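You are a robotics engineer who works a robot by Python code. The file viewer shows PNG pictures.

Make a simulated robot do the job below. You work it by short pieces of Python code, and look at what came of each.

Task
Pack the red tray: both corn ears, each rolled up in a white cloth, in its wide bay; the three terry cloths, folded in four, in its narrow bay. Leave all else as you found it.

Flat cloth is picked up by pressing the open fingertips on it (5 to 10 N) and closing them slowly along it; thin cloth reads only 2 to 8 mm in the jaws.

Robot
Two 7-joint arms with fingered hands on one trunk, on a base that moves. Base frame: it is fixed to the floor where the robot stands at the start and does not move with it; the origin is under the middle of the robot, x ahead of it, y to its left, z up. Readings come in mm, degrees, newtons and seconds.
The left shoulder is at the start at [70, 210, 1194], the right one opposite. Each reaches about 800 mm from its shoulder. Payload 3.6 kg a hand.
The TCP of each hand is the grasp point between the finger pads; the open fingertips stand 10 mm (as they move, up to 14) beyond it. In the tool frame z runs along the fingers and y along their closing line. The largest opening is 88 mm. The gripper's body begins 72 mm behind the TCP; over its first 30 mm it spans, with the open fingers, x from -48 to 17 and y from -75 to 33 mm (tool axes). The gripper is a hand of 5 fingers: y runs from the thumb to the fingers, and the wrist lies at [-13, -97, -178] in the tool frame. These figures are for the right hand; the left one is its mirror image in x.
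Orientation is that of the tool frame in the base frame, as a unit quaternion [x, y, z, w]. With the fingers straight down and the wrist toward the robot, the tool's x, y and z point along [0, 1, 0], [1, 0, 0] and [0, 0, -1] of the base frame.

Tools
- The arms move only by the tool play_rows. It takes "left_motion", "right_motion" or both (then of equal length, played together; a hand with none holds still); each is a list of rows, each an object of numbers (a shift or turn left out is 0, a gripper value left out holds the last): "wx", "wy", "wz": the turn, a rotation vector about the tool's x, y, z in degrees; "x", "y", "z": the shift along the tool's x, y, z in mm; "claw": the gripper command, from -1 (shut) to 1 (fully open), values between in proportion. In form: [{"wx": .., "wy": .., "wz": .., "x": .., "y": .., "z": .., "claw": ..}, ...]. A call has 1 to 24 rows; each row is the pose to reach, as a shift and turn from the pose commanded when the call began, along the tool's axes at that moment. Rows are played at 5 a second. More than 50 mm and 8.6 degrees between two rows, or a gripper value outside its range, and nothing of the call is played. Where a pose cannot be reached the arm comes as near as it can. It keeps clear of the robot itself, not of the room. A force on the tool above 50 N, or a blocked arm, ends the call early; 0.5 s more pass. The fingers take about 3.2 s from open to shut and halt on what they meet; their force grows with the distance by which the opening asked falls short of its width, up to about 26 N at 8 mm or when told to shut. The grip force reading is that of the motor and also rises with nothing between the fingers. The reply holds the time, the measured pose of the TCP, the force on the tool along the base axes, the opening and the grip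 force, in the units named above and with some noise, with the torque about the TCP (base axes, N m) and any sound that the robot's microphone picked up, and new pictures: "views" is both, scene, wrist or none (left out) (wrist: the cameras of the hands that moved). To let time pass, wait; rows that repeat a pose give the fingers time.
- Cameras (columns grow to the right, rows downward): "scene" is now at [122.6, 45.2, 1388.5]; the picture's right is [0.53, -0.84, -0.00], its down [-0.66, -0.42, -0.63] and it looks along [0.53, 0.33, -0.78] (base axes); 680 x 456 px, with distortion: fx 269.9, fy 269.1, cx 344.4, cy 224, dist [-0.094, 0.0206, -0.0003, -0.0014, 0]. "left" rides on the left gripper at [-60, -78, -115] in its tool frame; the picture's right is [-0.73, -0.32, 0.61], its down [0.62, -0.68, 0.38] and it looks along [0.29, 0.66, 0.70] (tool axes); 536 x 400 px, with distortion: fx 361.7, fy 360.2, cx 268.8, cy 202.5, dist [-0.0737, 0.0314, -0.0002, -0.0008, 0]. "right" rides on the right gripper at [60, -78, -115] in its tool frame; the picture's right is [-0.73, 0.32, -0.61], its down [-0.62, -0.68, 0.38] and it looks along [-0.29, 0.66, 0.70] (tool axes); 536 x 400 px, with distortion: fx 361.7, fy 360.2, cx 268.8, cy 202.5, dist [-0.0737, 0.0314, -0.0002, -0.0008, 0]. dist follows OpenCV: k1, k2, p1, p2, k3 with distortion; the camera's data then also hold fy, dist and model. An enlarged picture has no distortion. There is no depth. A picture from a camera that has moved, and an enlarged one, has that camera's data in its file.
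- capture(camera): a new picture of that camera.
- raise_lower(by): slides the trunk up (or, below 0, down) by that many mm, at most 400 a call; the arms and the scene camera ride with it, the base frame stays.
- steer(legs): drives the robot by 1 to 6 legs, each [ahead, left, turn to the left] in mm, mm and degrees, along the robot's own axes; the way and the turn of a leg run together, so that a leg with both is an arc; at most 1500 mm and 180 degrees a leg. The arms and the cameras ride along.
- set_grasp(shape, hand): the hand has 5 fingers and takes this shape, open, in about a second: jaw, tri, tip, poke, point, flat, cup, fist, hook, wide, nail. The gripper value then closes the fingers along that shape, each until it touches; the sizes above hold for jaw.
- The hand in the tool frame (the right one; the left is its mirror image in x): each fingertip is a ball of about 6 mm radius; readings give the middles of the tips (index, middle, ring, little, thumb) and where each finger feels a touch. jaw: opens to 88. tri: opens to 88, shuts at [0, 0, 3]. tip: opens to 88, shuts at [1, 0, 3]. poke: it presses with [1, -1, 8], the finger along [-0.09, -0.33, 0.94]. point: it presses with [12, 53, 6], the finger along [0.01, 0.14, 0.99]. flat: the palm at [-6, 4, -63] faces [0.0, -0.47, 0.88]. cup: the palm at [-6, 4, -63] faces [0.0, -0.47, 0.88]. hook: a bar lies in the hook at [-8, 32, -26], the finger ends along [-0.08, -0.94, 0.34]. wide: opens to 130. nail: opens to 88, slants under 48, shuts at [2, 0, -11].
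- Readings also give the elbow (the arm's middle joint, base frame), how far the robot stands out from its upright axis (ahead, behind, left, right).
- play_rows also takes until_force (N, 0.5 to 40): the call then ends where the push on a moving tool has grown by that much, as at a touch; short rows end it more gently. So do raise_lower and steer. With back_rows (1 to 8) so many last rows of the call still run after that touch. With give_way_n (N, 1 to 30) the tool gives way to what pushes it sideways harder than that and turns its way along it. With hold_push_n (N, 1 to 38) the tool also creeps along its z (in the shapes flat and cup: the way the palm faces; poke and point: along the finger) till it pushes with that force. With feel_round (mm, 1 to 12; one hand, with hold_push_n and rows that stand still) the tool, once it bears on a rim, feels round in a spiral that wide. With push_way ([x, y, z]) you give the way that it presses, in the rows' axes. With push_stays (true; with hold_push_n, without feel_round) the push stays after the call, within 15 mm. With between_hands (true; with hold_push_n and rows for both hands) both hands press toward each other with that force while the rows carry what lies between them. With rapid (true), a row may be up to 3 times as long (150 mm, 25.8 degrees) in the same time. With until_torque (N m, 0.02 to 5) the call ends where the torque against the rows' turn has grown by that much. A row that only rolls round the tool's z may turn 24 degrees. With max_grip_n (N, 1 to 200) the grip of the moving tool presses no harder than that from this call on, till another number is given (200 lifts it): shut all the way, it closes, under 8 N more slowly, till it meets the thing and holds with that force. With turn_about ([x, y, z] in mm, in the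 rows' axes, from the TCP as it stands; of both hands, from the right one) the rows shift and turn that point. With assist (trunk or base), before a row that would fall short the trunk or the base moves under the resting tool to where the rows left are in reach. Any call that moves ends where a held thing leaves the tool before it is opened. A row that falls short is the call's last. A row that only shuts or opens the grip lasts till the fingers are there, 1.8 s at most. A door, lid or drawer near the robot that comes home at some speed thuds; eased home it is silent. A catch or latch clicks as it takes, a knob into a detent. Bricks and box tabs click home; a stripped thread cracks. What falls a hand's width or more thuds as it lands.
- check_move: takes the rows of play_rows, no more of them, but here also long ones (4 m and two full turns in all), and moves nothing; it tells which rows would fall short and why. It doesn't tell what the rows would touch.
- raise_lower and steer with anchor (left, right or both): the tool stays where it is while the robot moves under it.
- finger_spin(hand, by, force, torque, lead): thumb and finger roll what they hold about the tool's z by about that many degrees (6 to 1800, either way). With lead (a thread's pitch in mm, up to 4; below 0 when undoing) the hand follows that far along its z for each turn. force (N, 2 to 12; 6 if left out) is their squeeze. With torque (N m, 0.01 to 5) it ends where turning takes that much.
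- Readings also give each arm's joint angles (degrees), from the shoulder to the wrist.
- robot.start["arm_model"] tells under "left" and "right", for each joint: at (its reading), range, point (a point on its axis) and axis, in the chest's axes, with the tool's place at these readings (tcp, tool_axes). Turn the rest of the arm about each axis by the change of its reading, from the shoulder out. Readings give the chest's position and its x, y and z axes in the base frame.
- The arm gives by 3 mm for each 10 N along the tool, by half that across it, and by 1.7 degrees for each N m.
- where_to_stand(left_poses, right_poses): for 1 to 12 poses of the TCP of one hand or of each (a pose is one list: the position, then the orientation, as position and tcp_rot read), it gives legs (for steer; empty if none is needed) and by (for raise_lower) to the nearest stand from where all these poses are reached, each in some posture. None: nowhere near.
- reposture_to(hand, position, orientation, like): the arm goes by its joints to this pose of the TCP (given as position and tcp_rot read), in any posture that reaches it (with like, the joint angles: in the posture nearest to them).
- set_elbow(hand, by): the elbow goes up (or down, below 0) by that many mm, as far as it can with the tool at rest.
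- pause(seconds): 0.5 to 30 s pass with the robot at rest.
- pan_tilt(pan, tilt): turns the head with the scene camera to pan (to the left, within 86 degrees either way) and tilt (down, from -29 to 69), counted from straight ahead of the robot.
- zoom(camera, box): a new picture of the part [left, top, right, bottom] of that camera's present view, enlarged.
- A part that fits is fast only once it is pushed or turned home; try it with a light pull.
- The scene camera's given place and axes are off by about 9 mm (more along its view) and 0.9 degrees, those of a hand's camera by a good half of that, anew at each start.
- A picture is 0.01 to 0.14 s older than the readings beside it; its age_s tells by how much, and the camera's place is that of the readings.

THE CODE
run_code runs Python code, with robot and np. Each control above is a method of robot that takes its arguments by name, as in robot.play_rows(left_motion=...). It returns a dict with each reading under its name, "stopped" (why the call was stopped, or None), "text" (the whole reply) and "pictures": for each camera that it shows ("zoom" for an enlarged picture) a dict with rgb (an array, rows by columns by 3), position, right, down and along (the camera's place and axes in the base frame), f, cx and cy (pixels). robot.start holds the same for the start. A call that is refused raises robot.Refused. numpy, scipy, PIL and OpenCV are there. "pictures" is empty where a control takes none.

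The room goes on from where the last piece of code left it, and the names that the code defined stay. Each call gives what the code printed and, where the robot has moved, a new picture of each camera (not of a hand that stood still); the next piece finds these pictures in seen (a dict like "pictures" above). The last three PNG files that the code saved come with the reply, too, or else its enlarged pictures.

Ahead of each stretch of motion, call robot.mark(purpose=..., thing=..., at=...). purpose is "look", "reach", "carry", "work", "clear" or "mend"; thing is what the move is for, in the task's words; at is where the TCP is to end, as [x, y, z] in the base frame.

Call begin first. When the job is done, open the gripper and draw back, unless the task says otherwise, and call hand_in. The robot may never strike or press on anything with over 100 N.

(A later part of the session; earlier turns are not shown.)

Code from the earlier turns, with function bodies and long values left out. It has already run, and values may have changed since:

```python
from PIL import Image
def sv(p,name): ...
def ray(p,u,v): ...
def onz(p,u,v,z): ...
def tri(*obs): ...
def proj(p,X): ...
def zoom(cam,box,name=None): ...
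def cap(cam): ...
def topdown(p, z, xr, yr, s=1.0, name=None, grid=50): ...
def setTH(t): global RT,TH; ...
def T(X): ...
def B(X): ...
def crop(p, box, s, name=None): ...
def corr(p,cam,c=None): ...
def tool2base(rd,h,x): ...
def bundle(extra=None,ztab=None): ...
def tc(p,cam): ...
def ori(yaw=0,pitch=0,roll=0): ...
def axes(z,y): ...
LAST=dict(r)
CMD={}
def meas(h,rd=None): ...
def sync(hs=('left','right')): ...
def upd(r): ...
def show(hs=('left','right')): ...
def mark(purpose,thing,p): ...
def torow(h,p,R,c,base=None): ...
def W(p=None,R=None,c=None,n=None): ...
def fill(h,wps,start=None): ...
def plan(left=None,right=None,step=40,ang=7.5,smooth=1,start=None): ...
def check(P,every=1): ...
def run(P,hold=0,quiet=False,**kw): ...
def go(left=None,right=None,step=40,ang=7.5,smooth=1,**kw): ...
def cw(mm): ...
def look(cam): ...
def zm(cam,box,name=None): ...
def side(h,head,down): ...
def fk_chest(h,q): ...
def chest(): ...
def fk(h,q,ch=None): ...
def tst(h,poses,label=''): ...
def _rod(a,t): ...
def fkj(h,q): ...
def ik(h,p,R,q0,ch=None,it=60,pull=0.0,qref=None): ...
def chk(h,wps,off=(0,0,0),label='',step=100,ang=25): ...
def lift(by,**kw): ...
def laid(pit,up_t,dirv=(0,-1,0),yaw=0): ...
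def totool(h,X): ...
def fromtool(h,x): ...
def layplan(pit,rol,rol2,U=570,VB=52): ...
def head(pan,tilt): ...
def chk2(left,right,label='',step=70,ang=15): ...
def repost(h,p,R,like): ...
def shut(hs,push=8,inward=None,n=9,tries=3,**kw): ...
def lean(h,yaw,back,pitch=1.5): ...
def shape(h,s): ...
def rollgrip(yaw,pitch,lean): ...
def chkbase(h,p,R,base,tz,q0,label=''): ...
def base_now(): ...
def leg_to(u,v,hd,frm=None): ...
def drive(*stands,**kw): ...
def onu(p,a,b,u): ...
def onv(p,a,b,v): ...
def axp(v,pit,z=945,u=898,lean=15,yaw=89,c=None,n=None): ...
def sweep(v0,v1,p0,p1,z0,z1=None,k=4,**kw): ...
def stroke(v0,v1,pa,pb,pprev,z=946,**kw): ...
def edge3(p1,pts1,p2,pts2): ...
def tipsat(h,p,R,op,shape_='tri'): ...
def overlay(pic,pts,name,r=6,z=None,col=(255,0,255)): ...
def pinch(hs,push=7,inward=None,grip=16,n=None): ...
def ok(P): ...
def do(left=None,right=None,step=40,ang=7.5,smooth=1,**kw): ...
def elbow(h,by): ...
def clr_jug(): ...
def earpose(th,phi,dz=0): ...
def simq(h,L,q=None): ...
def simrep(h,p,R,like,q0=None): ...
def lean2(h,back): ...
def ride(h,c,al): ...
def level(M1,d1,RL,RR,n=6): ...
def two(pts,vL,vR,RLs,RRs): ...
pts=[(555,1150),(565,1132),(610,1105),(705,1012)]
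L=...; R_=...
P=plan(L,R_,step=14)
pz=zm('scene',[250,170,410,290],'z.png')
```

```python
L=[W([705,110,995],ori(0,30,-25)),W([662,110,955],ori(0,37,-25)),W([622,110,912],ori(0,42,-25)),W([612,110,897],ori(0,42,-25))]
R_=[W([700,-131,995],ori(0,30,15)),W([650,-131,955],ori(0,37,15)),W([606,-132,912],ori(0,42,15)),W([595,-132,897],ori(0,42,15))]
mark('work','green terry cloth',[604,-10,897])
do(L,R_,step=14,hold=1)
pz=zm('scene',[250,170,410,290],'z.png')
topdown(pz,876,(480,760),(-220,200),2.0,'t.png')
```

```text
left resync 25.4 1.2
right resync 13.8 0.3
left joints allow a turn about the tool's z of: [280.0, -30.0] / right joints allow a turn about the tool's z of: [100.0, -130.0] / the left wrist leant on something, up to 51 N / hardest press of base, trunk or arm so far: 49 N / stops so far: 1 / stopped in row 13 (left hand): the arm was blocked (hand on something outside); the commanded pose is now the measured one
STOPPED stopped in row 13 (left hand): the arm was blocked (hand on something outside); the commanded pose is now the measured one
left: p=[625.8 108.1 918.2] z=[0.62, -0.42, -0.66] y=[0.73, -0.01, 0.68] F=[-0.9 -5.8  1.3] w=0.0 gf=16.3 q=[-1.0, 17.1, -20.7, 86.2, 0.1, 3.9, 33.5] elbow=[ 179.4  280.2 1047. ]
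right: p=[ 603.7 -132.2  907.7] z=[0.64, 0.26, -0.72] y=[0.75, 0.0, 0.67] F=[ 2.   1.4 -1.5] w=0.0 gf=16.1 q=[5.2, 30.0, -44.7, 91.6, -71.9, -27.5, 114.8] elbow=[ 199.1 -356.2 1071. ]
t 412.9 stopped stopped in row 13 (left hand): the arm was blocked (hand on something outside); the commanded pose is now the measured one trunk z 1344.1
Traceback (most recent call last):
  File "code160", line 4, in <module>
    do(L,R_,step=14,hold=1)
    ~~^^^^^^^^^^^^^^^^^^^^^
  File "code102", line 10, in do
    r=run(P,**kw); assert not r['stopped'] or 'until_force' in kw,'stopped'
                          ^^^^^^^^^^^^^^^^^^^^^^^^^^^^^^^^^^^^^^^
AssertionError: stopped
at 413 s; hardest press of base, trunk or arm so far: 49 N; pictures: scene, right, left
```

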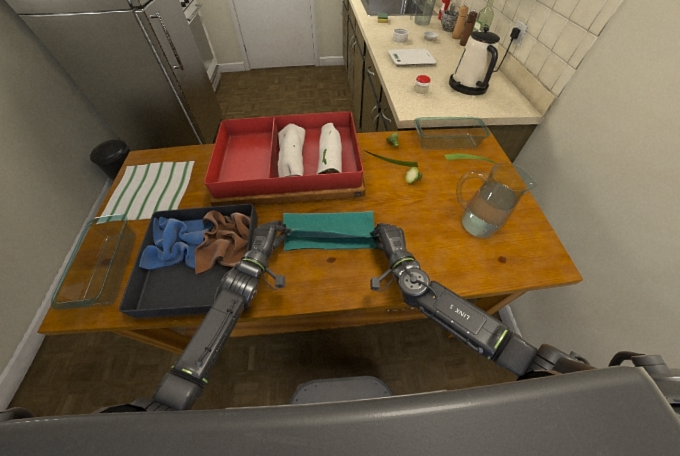

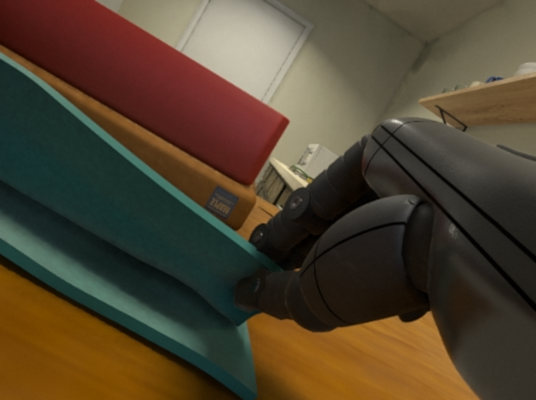

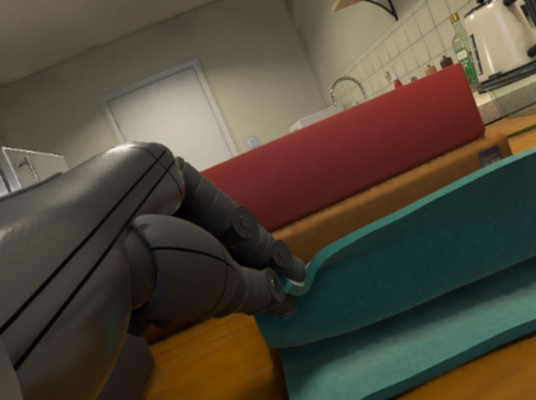

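```python
OBS={'table':((416,1200),(-700,800),(0,867.5)),'bin':((423,720),(203,500),(860,928)),'dish':((420,740),(560,760),(860,945)),
 'trayF':((768,790),(-120,355),(860,977)),'trayB':((1070,1090),(-120,355),(860,977)),'trayL':((772,1085),(342,355),(860,977)),'trayR':((772,1085),(-120,-108),(860,977)),
 'div':((772,1085),(157,167),(860,975)),'floor':((772,1085),(-120,355),(860,914)),'rolls':((790,1070),(-70,140),(860,980)),'jug':((580,705),(-535,-365),(860,1064))}
def dbox(X,b):
    d=np.array([max(b[i][0]-X[i],0,X[i]-b[i][1]) for i in range(3)]); return np.linalg.norm(d)
def body(h,p,R,el):
    sx=1 if h=='right' else -1; w=p+R.apply([-13*sx,-97,-178]); S=[('wrist',w,48)]
    for f in (0.2,0.4,0.6,0.8,1.0): S.append(('fore%.1f'%f,w+(el-w)*f,50))
    S+=[('cam',p+R.apply([60*sx,-78,-115])-12*R.apply([-0.29*sx,0.66,0.70]),26),('heel',p+R.apply([-13*sx,-62,-125]),40),('palm',p+R.apply([-14*sx,-25,-85]),36),('knuck',p+R.apply([-30*sx,5,-62]),22)]
    return S
def clear(P,q0=None,n=3,obs=None):
    for h,L in P.items():
        best={}
        for (p,R,c),(q,e,el) in zip(L,simq(h,L,None if q0 is None else q0[h])):
            for nm,X,rad in body(h,p,R,el):
                for on,b in (obs or OBS).items():
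                    d=dbox(X,b)-rad
                    if d<best.get((nm,on),1e9): best[(nm,on)]=d
        print(h,[(k,round(v)) for k,v in sorted(best.items(),key=lambda t:t[1])[:n]])
clear({h:[(CMD[h][0],CMD[h][1],0)] for h in CMD})
pz=zm('scene',[105,190,265,325],'z.png'); topdown(pz,928,(400,760),(170,540),1.6,'t.png')
L=[W([618,110,912],ori(0,28,-14),n=3),W([612,110,899],ori(0,26,-12),n=2)]
R_=[W([599,-132,903],ori(0,36,15)),W([595,-132,897],ori(0,32,15))]
P=plan(L,R_,step=14); print(ok(P)); clear(P); clear({h:P[h][-1:] for h in P})
```

```text
left [(('wrist', 'bin'), -9), (('heel', 'bin'), 0), (('fore0.2', 'bin'), 11)]
right [(('palm', 'table'), 46), (('heel', 'table'), 47), (('wrist', 'table'), 54)]
True
left [(('wrist', 'bin'), 10), (('heel', 'bin'), 12), (('palm', 'bin'), 23)]
right [(('palm', 'table'), 47), (('heel', 'table'), 49), (('knuck', 'table'), 54)]
left [(('knuck', 'bin'), 33), (('palm', 'bin'), 34), (('heel', 'bin'), 35)]
right [(('palm', 'table'), 47), (('knuck', 'table'), 54), (('heel', 'table'), 56)]
at 413 s; hardest press of base, trunk or arm so far: 49 N; pictures: scene, z.png, t.png
```

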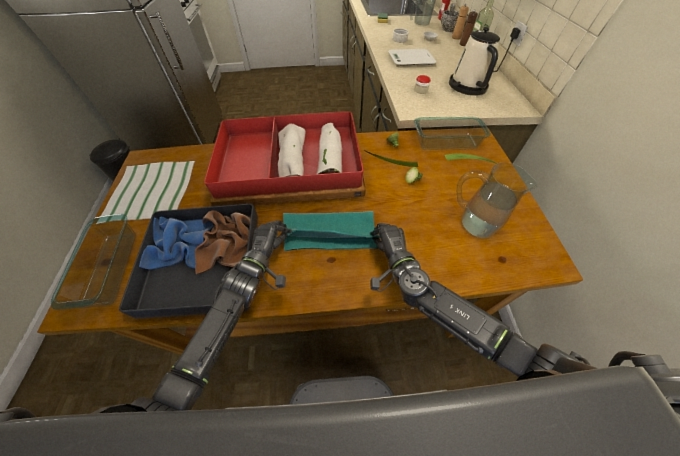

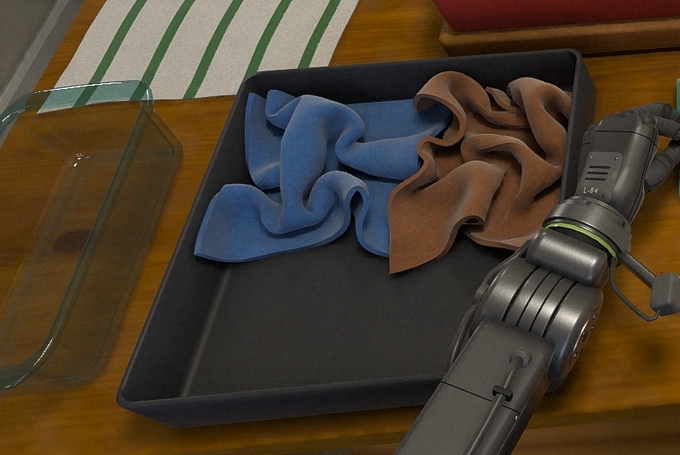

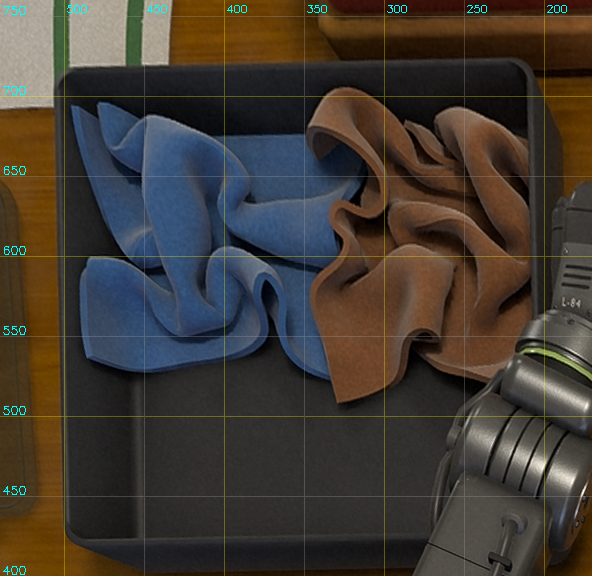

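```python
mark('mend','green terry cloth',[612,110,899])
r=run(P,hold=1)
pz=zm('scene',[260,190,400,280],'z.png')
topdown(pz,876,(480,760),(-220,200),2.0,'t.png')
```

```text
left joints allow a turn about the tool's z of: [320.0, -20.0] / right joints allow a turn about the tool's z of: [90.0, -300.0] / the left wrist leant on something, up to 21 N / hardest press of base, trunk or arm so far: 49 N / stops so far: 1
left: p=[611.6 108.7 899.5] z=[0.42, -0.21, -0.88] y=[0.9, -0.0, 0.43] F=[-0.5 -6.5  1.6] w=0.0 gf=15.9 q=[-2.7, 10.7, -17.7, 96.0, -6.3, -27.3, 29.8] elbow=[ 170.6  248.4 1040. ]
right: p=[ 595.  -132.2  898.3] z=[0.51, 0.26, -0.82] y=[0.85, -0.0, 0.53] F=[ 1.7  2.9 -1.4] w=0.0 gf=16.3 q=[9.2, 34.1, -50.0, 95.9, -45.0, -31.4, 97.2] elbow=[ 214.9 -374.  1085. ]
t 414.7 stopped None trunk z 1344.3
at 415 s; hardest press of base, trunk or arm so far: 49 N; pictures: scene, right, left, z.png, t.png
```

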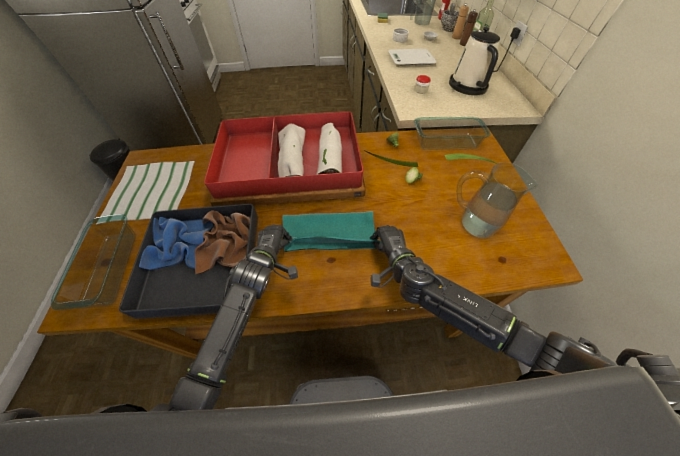

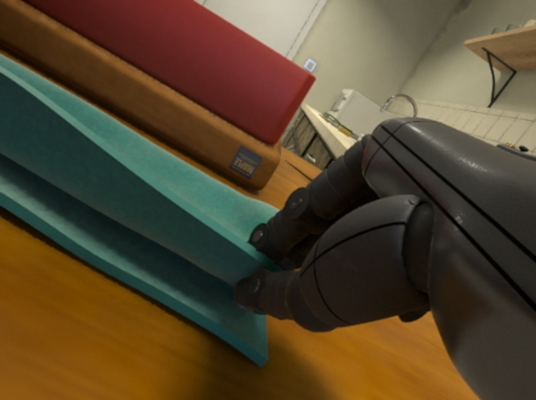

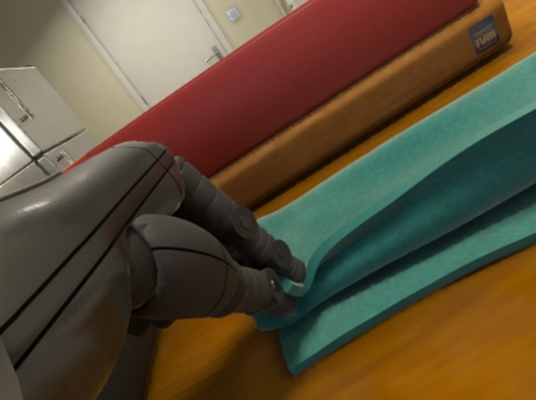

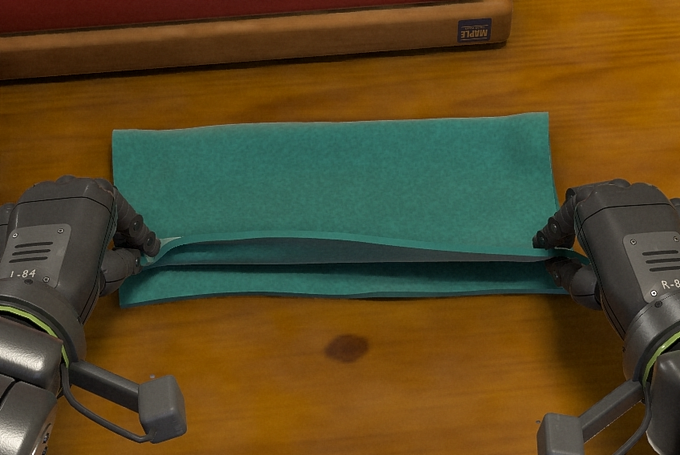

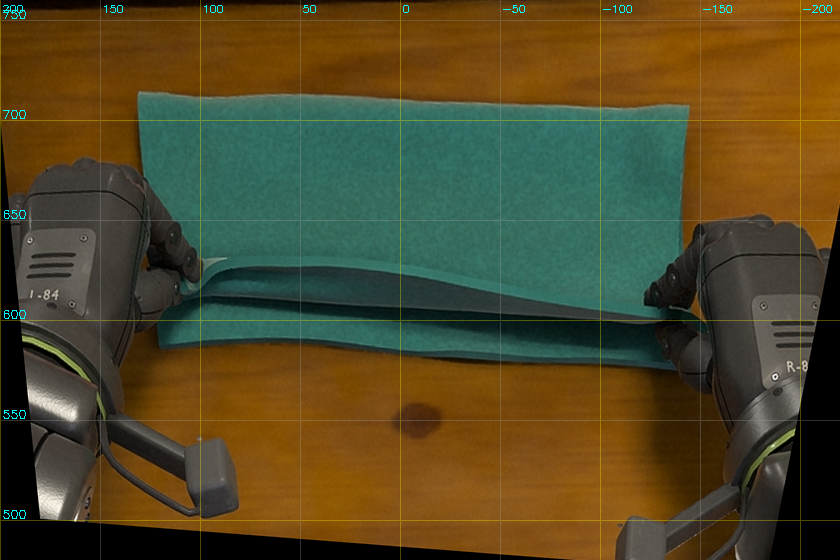

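```python
L=[W([610,110,899],c=cw(26),n=5),W([588,118,904],ori(0,22,-10),n=3),W([565,126,925],ori(0,16,-8),cw(40),n=2),W([560,120,1000],ori(-20,8,0),cw(50),n=3)]
R_=[W([593,-132,898],c=cw(26)),W([571,-146,903]),W([550,-165,925],c=cw(40)),W([520,-200,1000],ori(10,20,10),cw(50))]
P=plan(L,R_,step=25); print(ok(P)); clear(P)
mark('clear','green terry cloth',[560,120,1000])
r=run(P,hold=0)
pz=zm('scene',[260,190,400,280],'z.png')
topdown(pz,876,(480,760),(-220,200),2.0,'t.png')
```

```text
True
left [(('knuck', 'bin'), 32), (('palm', 'bin'), 34), (('heel', 'bin'), 35)]
right [(('palm', 'table'), 47), (('knuck', 'table'), 55), (('heel', 'table'), 56)]
left joints allow a turn about the tool's z of: [220.0, -30.0] / right joints allow a turn about the tool's z of: [40.0, -40.0] / hardest press of base, trunk or arm so far: 49 N / stops so far: 1
left: p=[ 560.   119.8 1000.1] z=[0.13, -0.05, -0.99] y=[0.93, -0.34, 0.14] F=[ 0.1 -0.9  0. ] w=49.4 gf=0.1 q=[6.9, 26.9, -24.2, 121.3, 17.2, -69.9, 16.6] elbow=[ 217.5  327.8 1071. ]
right: p=[ 520.7 -201.  1001.3] z=[0.3, 0.23, -0.92] y=[0.93, 0.16, 0.34] F=[ 0.9 -1.1 -1.2] w=47.8 gf=0.1 q=[14.6, 66.4, -53.8, 128.4, -5.4, -40.0, 79.2] elbow=[ 206.  -491.9 1210. ]
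t 419.9 stopped None trunk z 1344.8
at 420 s; hardest press of base, trunk or arm so far: 49 N; pictures: scene, right, left, z.png, t.png
```

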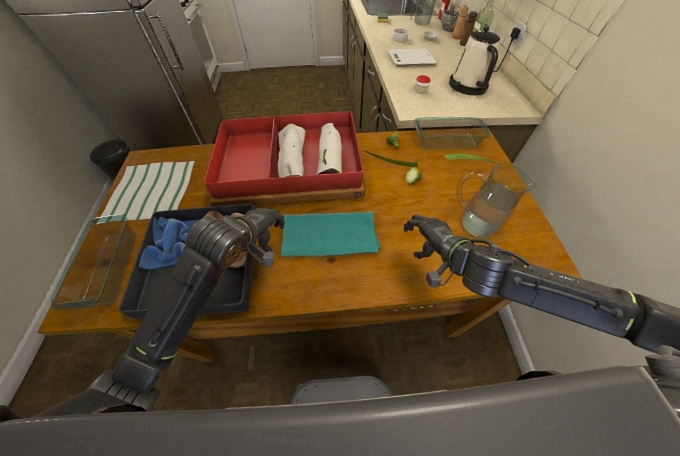

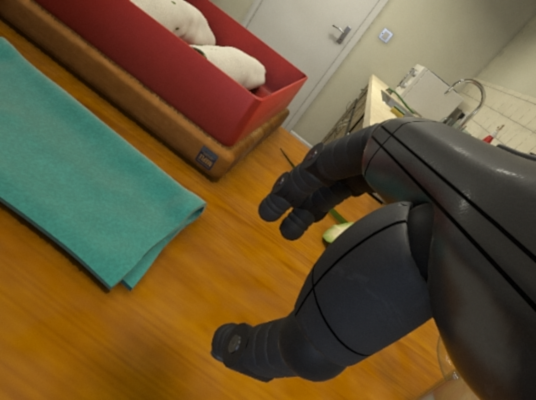

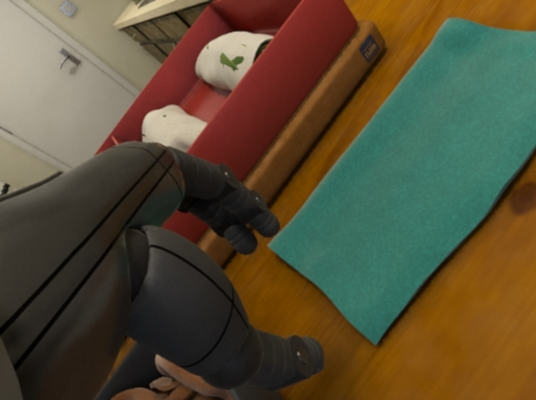

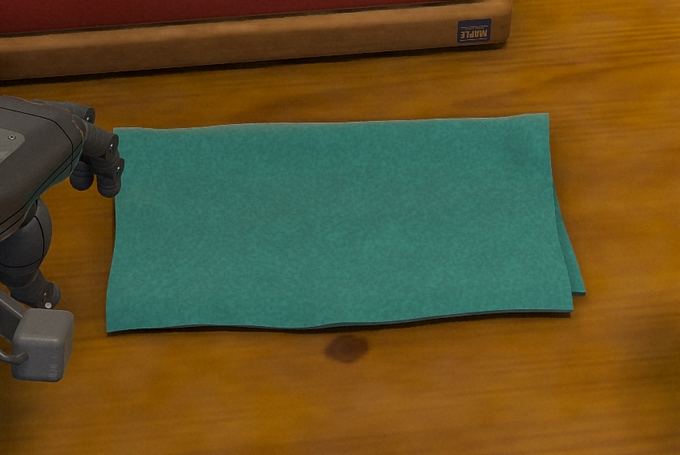

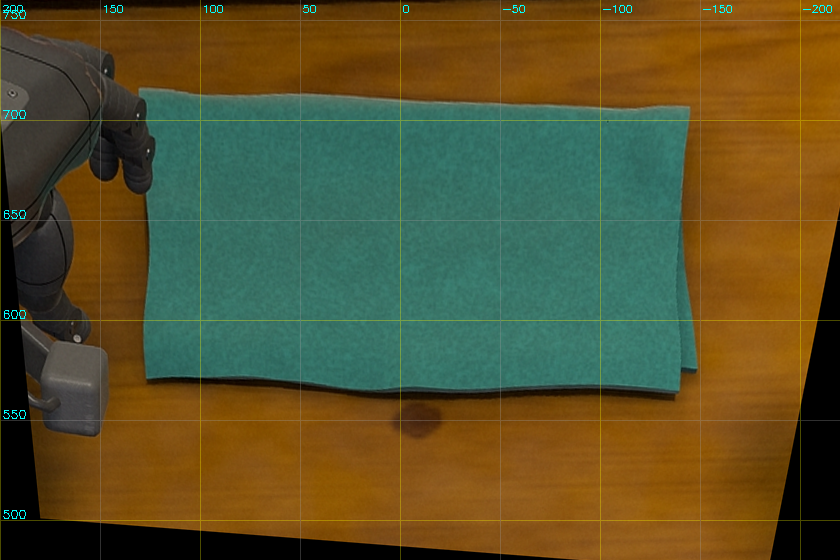

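```python
Cc=np.array([643,-8,890.5]); Rc=ori(-91.5,1.5)
L=[W([630,20,960],ori(-75,2),cw(54)),W(Cc+[0,0,25],Rc),W(Cc,n=3)]
P=plan(left=L,step=35); print(ok(P),len(P['left'])); clear(P)
for q,e,el in simq('left',P['left']): print(q,round(e,1),el)
```

```text
True 13
left [(('knuck', 'table'), 63), (('palm', 'table'), 71), (('knuck', 'trayF'), 73)]
[ 11.   27.8 -26.7 116.8  23.9 -67.5  10.4] 0.0 [ 237.2  330.3 1077.6]
[ 15.1  28.1 -29.4 112.2  30.4 -65.6   3.6] 0.0 [ 255.7  330.6 1083.9]
[ 19.4  27.8 -32.3 107.1  37.  -64.1  -3.8] 0.0 [ 274.8  328.1 1090.6]
[ 23.8  26.9 -35.1 101.5  43.6 -63.4 -11.9] 0.0 [ 294.2  322.4 1097.5]
[ 28.2  25.3 -37.8  95.3  49.9 -63.3 -20.5] 0.0 [ 313.7  313.4 1104.7]
[ 32.5  23.  -40.2  88.4  55.8 -64.1 -29.6] 0.0 [ 333.   300.8 1112.5]
[ 36.6  20.  -42.2  80.6  61.2 -65.3 -39.1] 0.0 [ 351.6  284.6 1120.9]
[ 40.2  16.3 -44.   71.5  65.8 -66.5 -49.6] 0.0 [ 368.1  264.6 1129.1]
[ 43.4  11.8 -45.5  60.7  69.7 -67.4 -61.1] 0.0 [ 382.5  240.4 1137.8]
[ 46.1   7.6 -46.1  50.4  72.2 -67.8 -70.8] 0.0 [ 393.2  217.6 1146.5]
[ 47.1   5.4 -46.2  44.9  73.  -67.4 -75.3] 0.0 [ 397.   206.  1150.5]
[ 47.2   4.5 -46.1  42.4  73.3 -66.6 -77.2] 0.0 [ 397.4  201.4 1150.8]
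[ 47.4   3.6 -45.9  39.5  73.6 -65.7 -79.2] 0.0 [ 398.1  196.2 1151.7]
at 420 s; hardest press of base, trunk or arm so far: 49 N; pictures: scene
```

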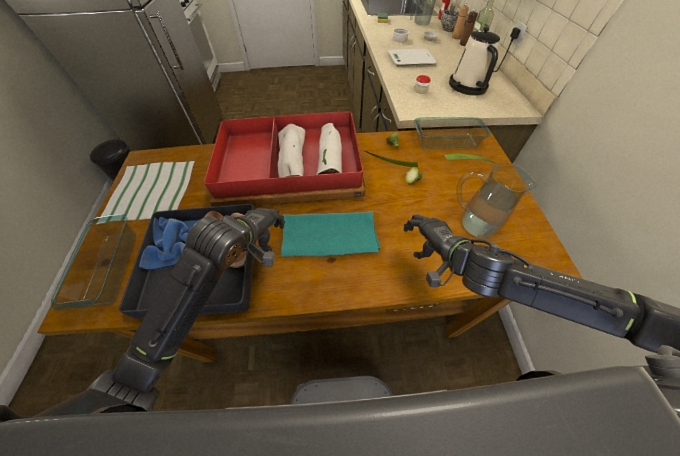

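```python
mark('reach','green terry cloth',Cc)
r=run(P,hold=1)
r=go(left=[W(n=5)],hold_push_n=8,quiet=True)
print('touch',meas('left')[0],T(LAST['left_ft_force']))
print([l for l in LAST['text'].split('\n') if 'touch' in l])
```

```text
left joints allow a turn about the tool's z of: [10.0, -120.0] / hardest press of base, trunk or arm so far: 49 N / stops so far: 1
left: p=[642.8  -7.8 890.5] z=[-0.0, -0.03, -1.0] y=[-0.03, -1.0, 0.03] F=[ 0.3 -0.2  0. ] w=54.0 gf=0.1 q=[47.4, 4.8, -48.2, 41.4, 75.5, -65.2, -78.0] elbow=[ 396.8  203.4 1151. ]
t 423.7 stopped None trunk z 1344.2
left resync 5.6 0.1
left_mean force: [-0.94, -0.33, 4.31] / right_mean force: [1.8, -0.69, -1.27] / left joints allow a turn about the tool's z of: [10.0, -120.0] / hardest press of base, trunk or arm so far: 49 N / stops so far: 1
touch [643.5  -7.5 884.9] [-2.   0.2  7.5]
[]
at 425 s; hardest press of base, trunk or arm so far: 49 N; pictures: scene, left
```

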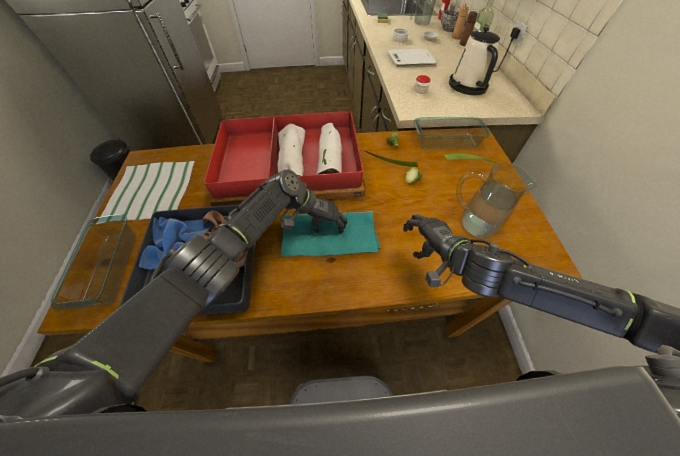

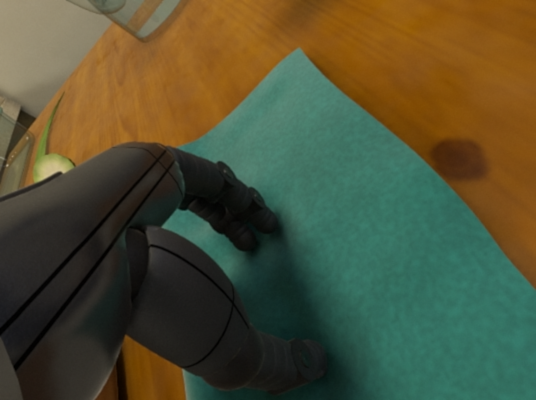

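```python
r=shut(['left'],8,n=12,max_grip_n=18)
pz=zm('scene',[260,190,400,280],'z.png')
pr=look('right'); sv(pr,'r.png')
```

```text
shut: None [('left', 0.2, 17.4)]
left: p=[643.5  -7.2 884.6] z=[-0.0, -0.02, -1.0] y=[-0.03, -1.0, 0.02] F=[-0.5  0.9  8. ] w=0.2 gf=17.4 q=[47.9, 3.6, -48.0, 38.3, 75.5, -64.5, -79.8] elbow=[ 399.   196.5 1153. ]
t 430.2 stopped None trunk z 1344.3
at 430 s; hardest press of base, trunk or arm so far: 49 N; pictures: scene, left, z.png, r.png
```

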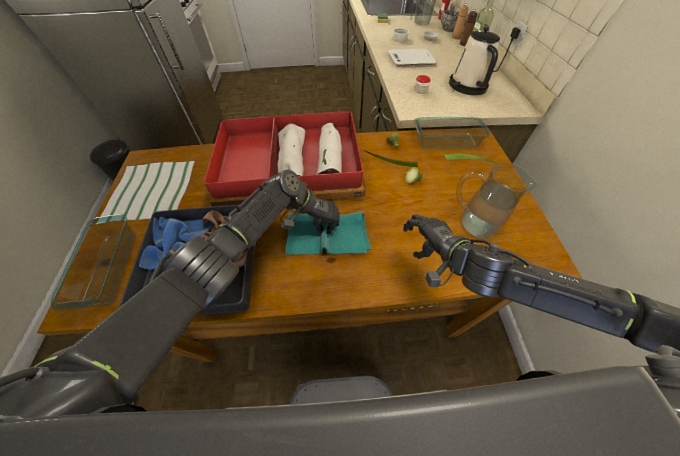

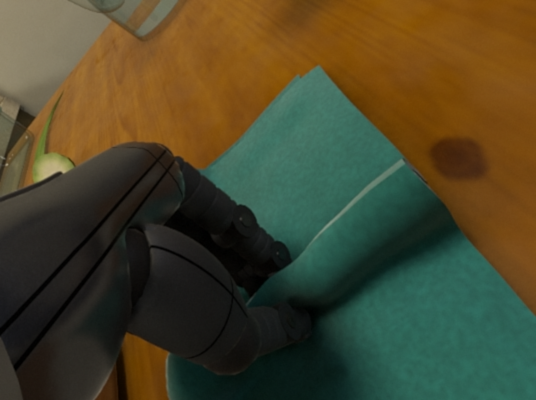

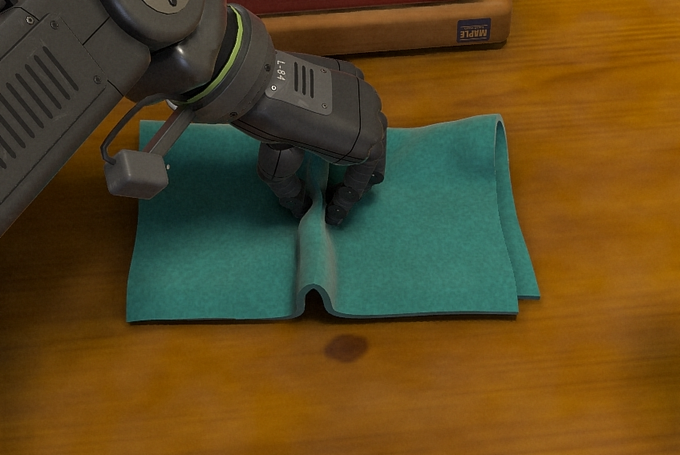

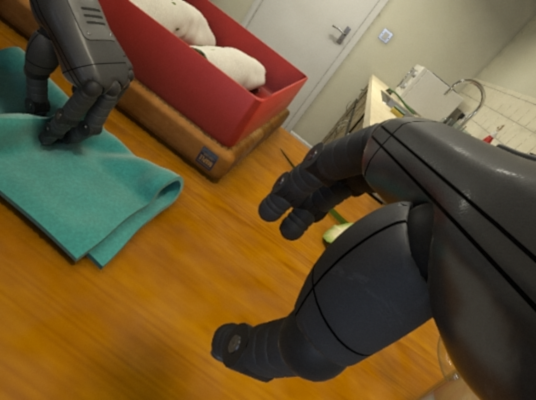

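```python
mark('carry','green terry cloth',[643,-8,1030])
do(left=[W([643,-8,905],Rc,n=3),W([640,-8,960],n=4)],hold=0)
pz=zm('scene',[260,175,400,280],'z.png')
pr=look('right'); sv(pr,'r.png')
```

```text
left joints allow a turn about the tool's z of: [30.0, -100.0] / hardest press of base, trunk or arm so far: 49 N / stops so far: 1
left: p=[639.7  -8.1 957.5] z=[-0.0, -0.03, -1.0] y=[-0.02, -1.0, 0.03] F=[-0.4 -0.2 -0.6] w=0.0 gf=18.3 q=[51.0, 13.5, -56.2, 59.7, 80.7, -67.2, -63.4] elbow=[ 403.7  247.1 1166. ]
t 432.1 stopped None trunk z 1344.2
at 432 s; hardest press of base, trunk or arm so far: 49 N; pictures: scene, left, z.png, r.png
```

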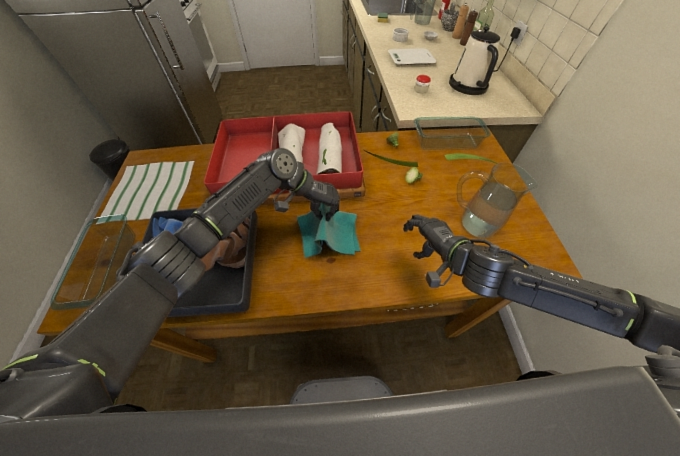

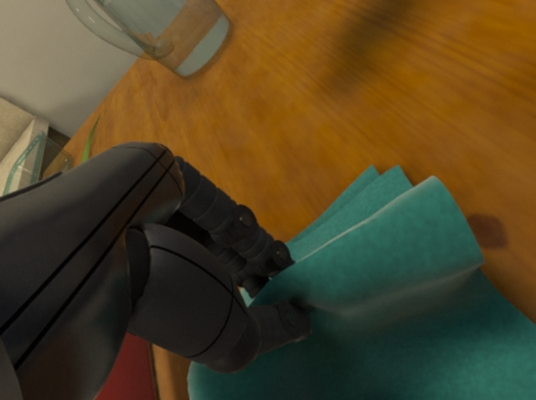

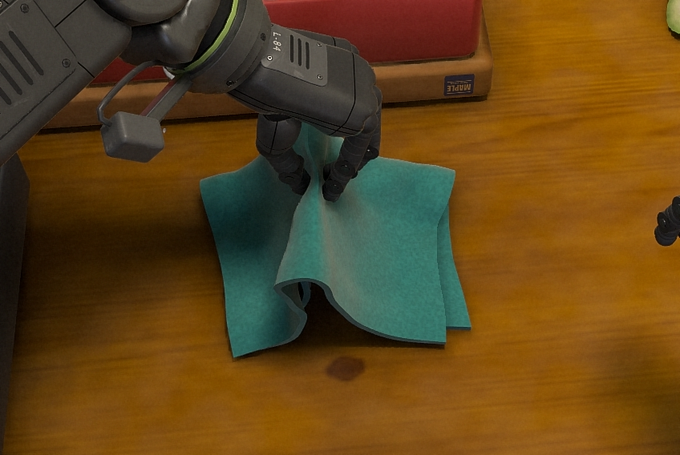

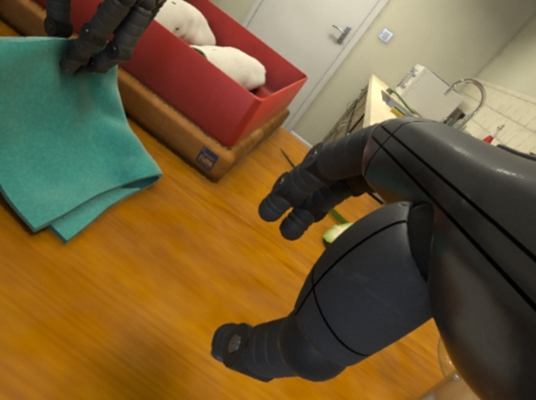

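```python
mark('carry','green terry cloth',[630,10,1075])
do(left=[W([638,-8,1020],n=4),W([630,10,1075],ori(-80,3),n=4)],hold=2)
pz=zm('scene',[255,160,385,270],'z.png')
pr=look('right'); sv(pr,'r.png')
```

```text
left_mean force: [-0.43, -0.43, -0.22] / right_mean force: [1.8, -1.04, -1.08] / left joints allow a turn about the tool's z of: [50.0, -170.0] / hardest press of base, trunk or arm so far: 49 N / stops so far: 1
left: p=[ 629.5   10.5 1071.7] z=[0.01, -0.05, -1.0] y=[0.17, -0.98, 0.05] F=[-0.2 -0.5 -0.4] w=0.0 gf=17.4 q=[56.0, 25.7, -55.9, 85.0, 79.7, -69.0, -35.2] elbow=[ 404.6  310.2 1197. ]
t 434.5 stopped None trunk z 1344.0
at 435 s; hardest press of base, trunk or arm so far: 49 N; pictures: scene, left, z.png, r.png
```

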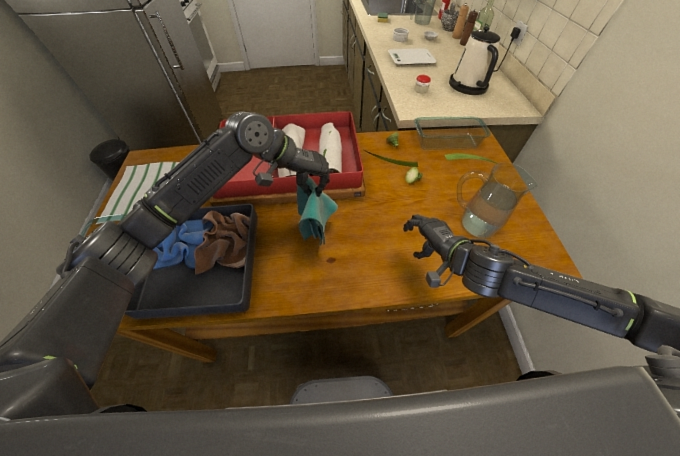

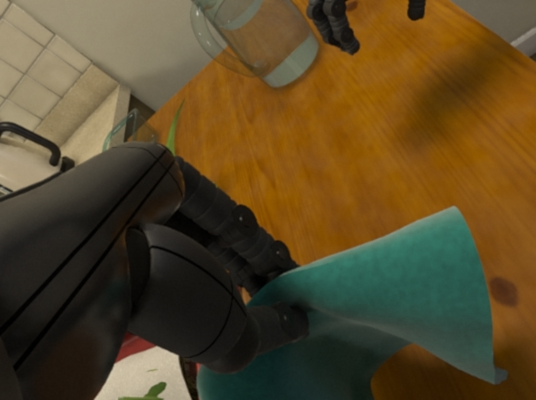

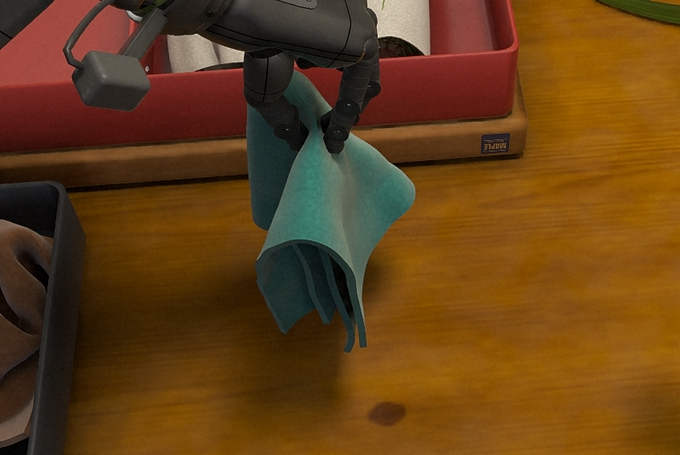

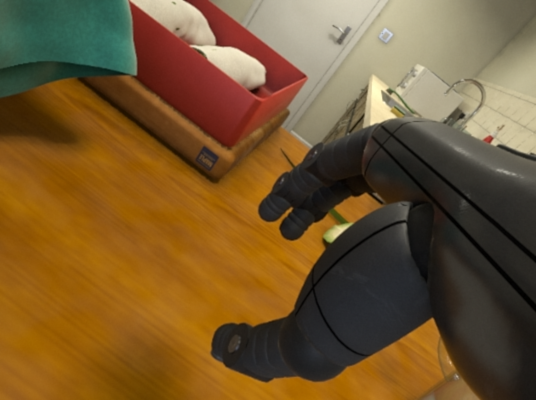

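```python
H3=np.array([640,300,1160.])
L=[W([635,120,1130],ori(-40,12)),W(H3,ori(18,22))]
P=plan(left=L,step=30,ang=6); print(ok(P),len(P['left'])); clear(P)
S=simq('left',P['left']); print(S[-1])
for p_,R_ in [((860,200,1160),ori(0,22)),((1030,255,1090),ori(0,48)),((1020,255,1040),ori(0,42)),((935,255,932),ori(0,22))]:
    chkbase('left',p_,R_,(232,60,-18),1344,S[-1][0],str(p_))
```

```text
True 17
left [(('knuck', 'trayF'), 178), (('knuck', 'rolls'), 189), (('palm', 'trayF'), 195)]
(array([ 32.9,  58.2, -32.5, 122.5,  17.2, -79.1,  61.8]), np.float64(0.0027836321372347243), array([ 276.3,  450.9, 1210.9]))
(860, 200, 1160) (232, 60, -18) 1344 [ 51.5  68.5 -56.3 120.6  22.  -71.7  73.1] 0.0 elbow [ 557.5  465.7 1273.1]
(1030, 255, 1090) (232, 60, -18) 1344 [ 27.4  31.9 -11.1  73.  -22.5 -21.8  55.8] 0.0 elbow [ 550.5  342.7 1123.9]
(1020, 255, 1040) (232, 60, -18) 1344 [ 26.5  32.  -13.9  69.6 -19.4 -22.4  55.5] 0.0 elbow [ 546.7  343.4 1121. ]
(935, 255, 932) (232, 60, -18) 1344 [ 18.2  39.3 -24.5  76.8  -1.  -34.9  53.7] 0.0 elbow [ 516.3  383.  1120.1]
at 436 s; hardest press of base, trunk or arm so far: 49 N; pictures: scene
```

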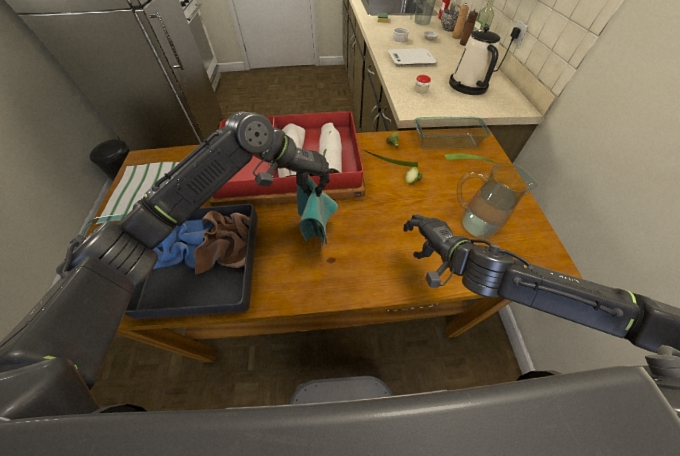

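```python
for b in [(230,-11,0),(225,10,-8)]:
  for p_,R_ in [((1030,255,1090),ori(0,42)),((1020,255,1040),ori(0,38)),((935,255,932),ori(0,22)),((830,255,940),ori(0,5))]:
    chkbase('left',p_,R_,b,1344,S[-1][0],str(p_))
```

```text
(1030, 255, 1090) (230, -11, 0) 1344 [ 53.9  20.7 -37.8  44.2  -1.6 -12.1  43.9] 0.0 elbow [ 549.1  290.7 1190.3]
(1020, 255, 1040) (230, -11, 0) 1344 [ 52.9  18.7 -38.8  37.9  -1.   -9.2  43.4] 0.0 elbow [ 548.7  280.2 1183.9]
(935, 255, 932) (230, -11, 0) 1344 [ 40.9  25.6 -43.4  52.7  13.  -22.6  36.8] 0.0 elbow [ 501.4  313.5 1142.7]
(830, 255, 940) (230, -11, 0) 1344 [ 37.1  42.8 -52.4  83.2  27.8 -47.9  42. ] 0.0 elbow [ 458.   390.4 1163.1]
(1030, 255, 1090) (225, 10, -8) 1344 [ 44.9  29.7 -29.8  57.2  -4.3 -18.7  46.4] 0.0 elbow [ 550.8  316.9 1168.6]
(1020, 255, 1040) (225, 10, -8) 1344 [ 43.3  28.1 -30.7  52.6  -4.6 -16.6  46.8] 0.0 elbow [ 547.2  309.5 1159.8]
(935, 255, 932) (225, 10, -8) 1344 [ 32.2  33.3 -35.6  62.8   7.4 -27.1  43.7] 0.0 elbow [ 503.9  338.7 1132.5]
(830, 255, 940) (225, 10, -8) 1344 [ 30.   51.3 -48.   89.9  25.2 -48.8  50.4] 0.0 elbow [ 473.7  415.1 1173.4]
at 436 s; hardest press of base, trunk or arm so far: 49 N; pictures: none, as the robot has not moved
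```

```python
H3=np.array([640,308,1150.])
L=[W([635,120,1125],ori(-42,14)),W(H3,ori(8,28))]
P=plan(left=L,step=30,ang=6); assert ok(P)
mark('carry','green terry cloth',[935,255,932])
r=run(P,quiet=True)
r=drive((228,10,-8))
show()
ps=look('scene'); sv(ps,'s.png')
```

```text
left joints allow a turn about the tool's z of: [230.0, -20.0] / hardest press of base, trunk or arm so far: 49 N / stops so far: 1
base [228.8   9.8  -7.7] None
['hardest press of base, trunk or arm so far: 49 N', 'stops so far: 1']
left: p=[ 812.7  255.9 1145.9] z=[0.47, 0.0, -0.88] y=[0.88, 0.01, 0.47] F=[ 0.8 -2.1  0.6] w=0.0 gf=18.4 q=[18.2, 61.5, -22.3, 123.1, 14.9, -60.7, 57.1] elbow=[ 431.3  462.6 1204. ]
right: p=[ 630.3 -232.6 1001.6] z=[0.33, 0.19, -0.92] y=[0.94, 0.04, 0.34] F=[ 1.5 -1.4 -1.4] w=47.8 gf=0.0 q=[14.6, 66.4, -53.8, 128.5, -5.3, -40.2, 79.1] elbow=[ 281.2 -482.7 1209. ]
t 442.3 stopped None trunk z 1344.0
at 443 s; hardest press of base, trunk or arm so far: 49 N; pictures: scene, right, left, s.png
```

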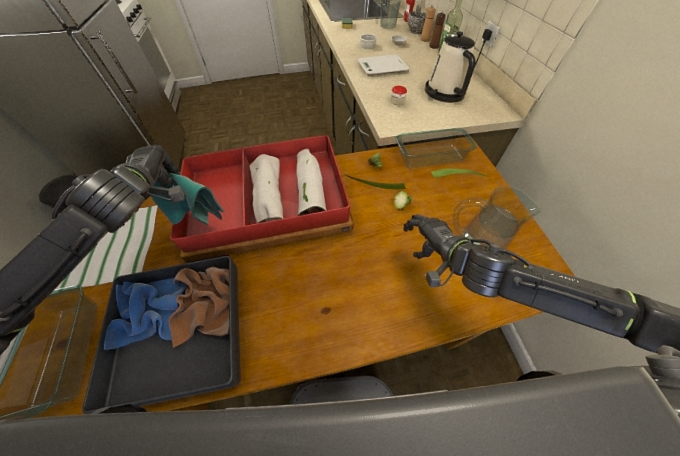

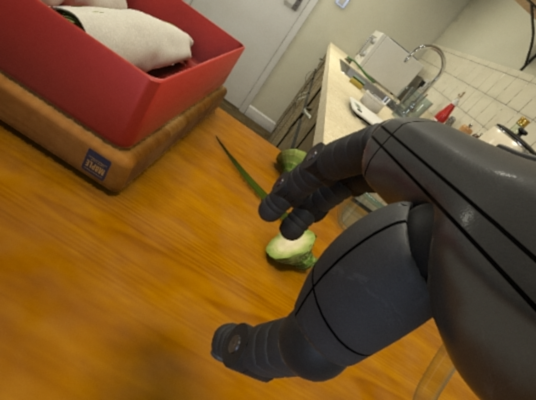

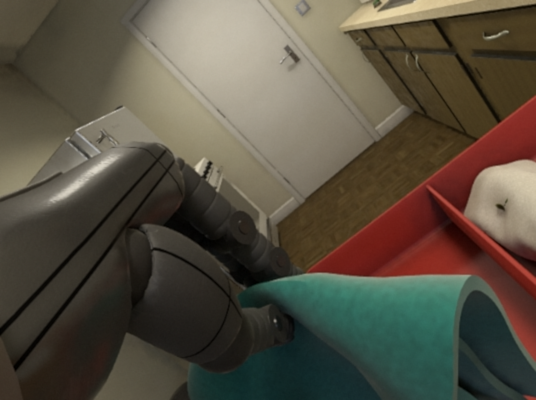

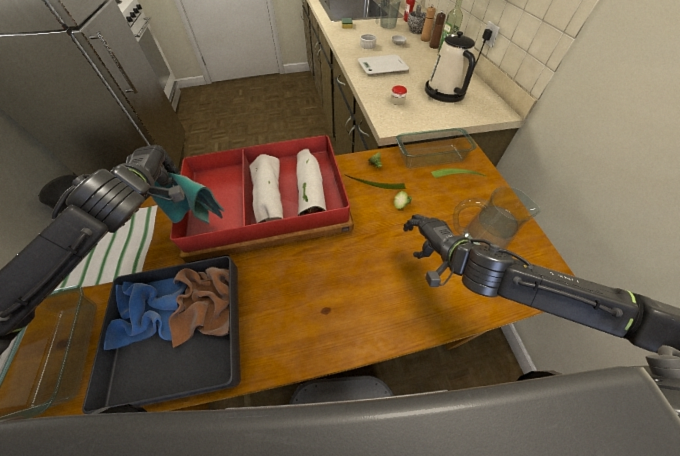

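```python
pz=zm('scene',[140,130,270,255],'z.png')
topdown(ps,977,(740,1110),(-150,400),1.5,'t.png')
```

```text
at 443 s; hardest press of base, trunk or arm so far: 49 N; pictures: z.png, t.png
```

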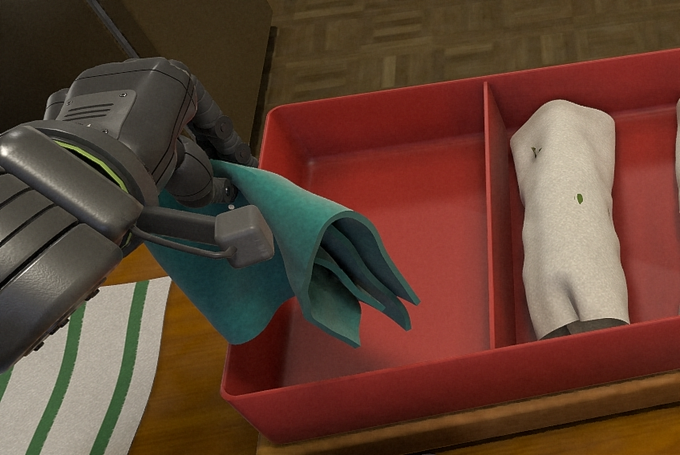

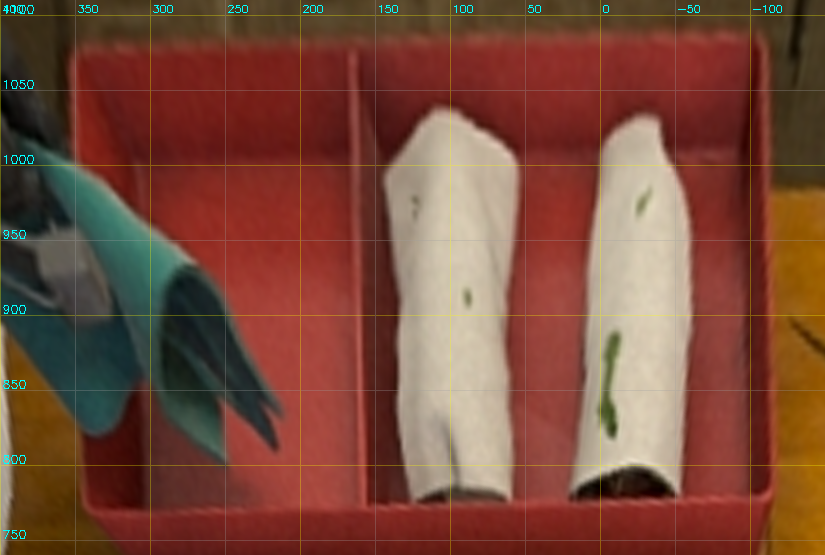

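```python
L=[W([930,255,1125],ori(0,34)),W([1025,255,1085],ori(0,38)),W([1022,255,1055],ori(0,38),n=3),W([990,255,1025],ori(0,35),n=3),W([965,255,990],ori(0,31),n=3)]
P=plan(left=L,step=25); print(ok(P),len(P['left'])); clear(P)
assert ok(P)
r=run(P,hold=1)
pz=zm('scene',[160,120,280,250],'z.png')
```

```text
True 18
left [(('cam', 'div'), 54), (('cam', 'trayF'), 58), (('cam', 'rolls'), 62)]
left joints allow a turn about the tool's z of: [20.0, -100.0] / hardest press of base, trunk or arm so far: 49 N / stops so far: 1
left: p=[966.2 254.6 989.6] z=[0.51, -0.0, -0.86] y=[0.86, 0.0, 0.51] F=[ 0.8 -1.9  1.1] w=0.0 gf=17.7 q=[33.4, 32.5, -31.0, 66.0, -0.3, -25.2, 46.7] elbow=[ 508.   338.6 1135. ]
t 447.2 stopped None trunk z 1344.3
at 447 s; hardest press of base, trunk or arm so far: 49 N; pictures: scene, left, z.png
```

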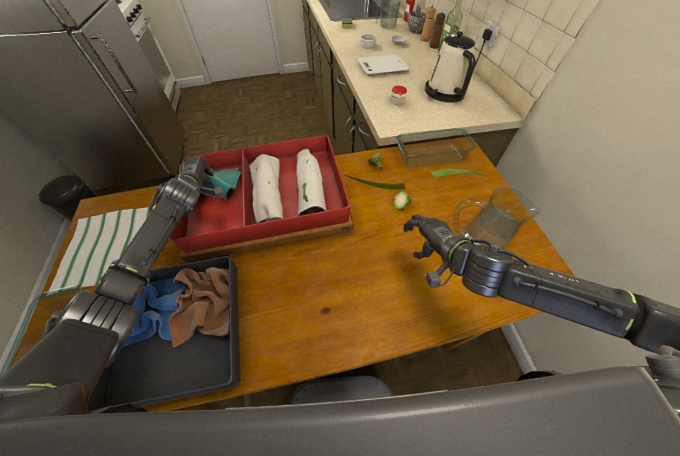

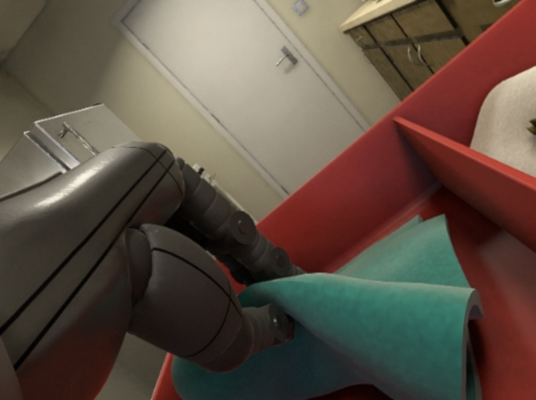

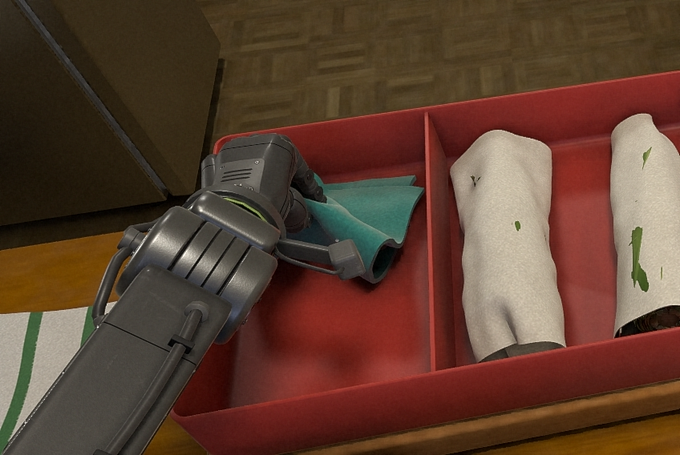

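```python
pz=zm('scene',[195,158,255,205],'z.png')
pl=look('left'); im=pl['rgb'].astype(float); Image.fromarray(np.clip((im/255)**0.6*255,0,255).astype(np.uint8)).resize((804,600)).save('l.png')
im=pz['rgb'].astype(float); Image.fromarray(np.clip((im/255)**0.6*255,0,255).astype(np.uint8)).save('z.png')
```

```text
at 447 s; hardest press of base, trunk or arm so far: 49 N; pictures: l.png, z.png
```

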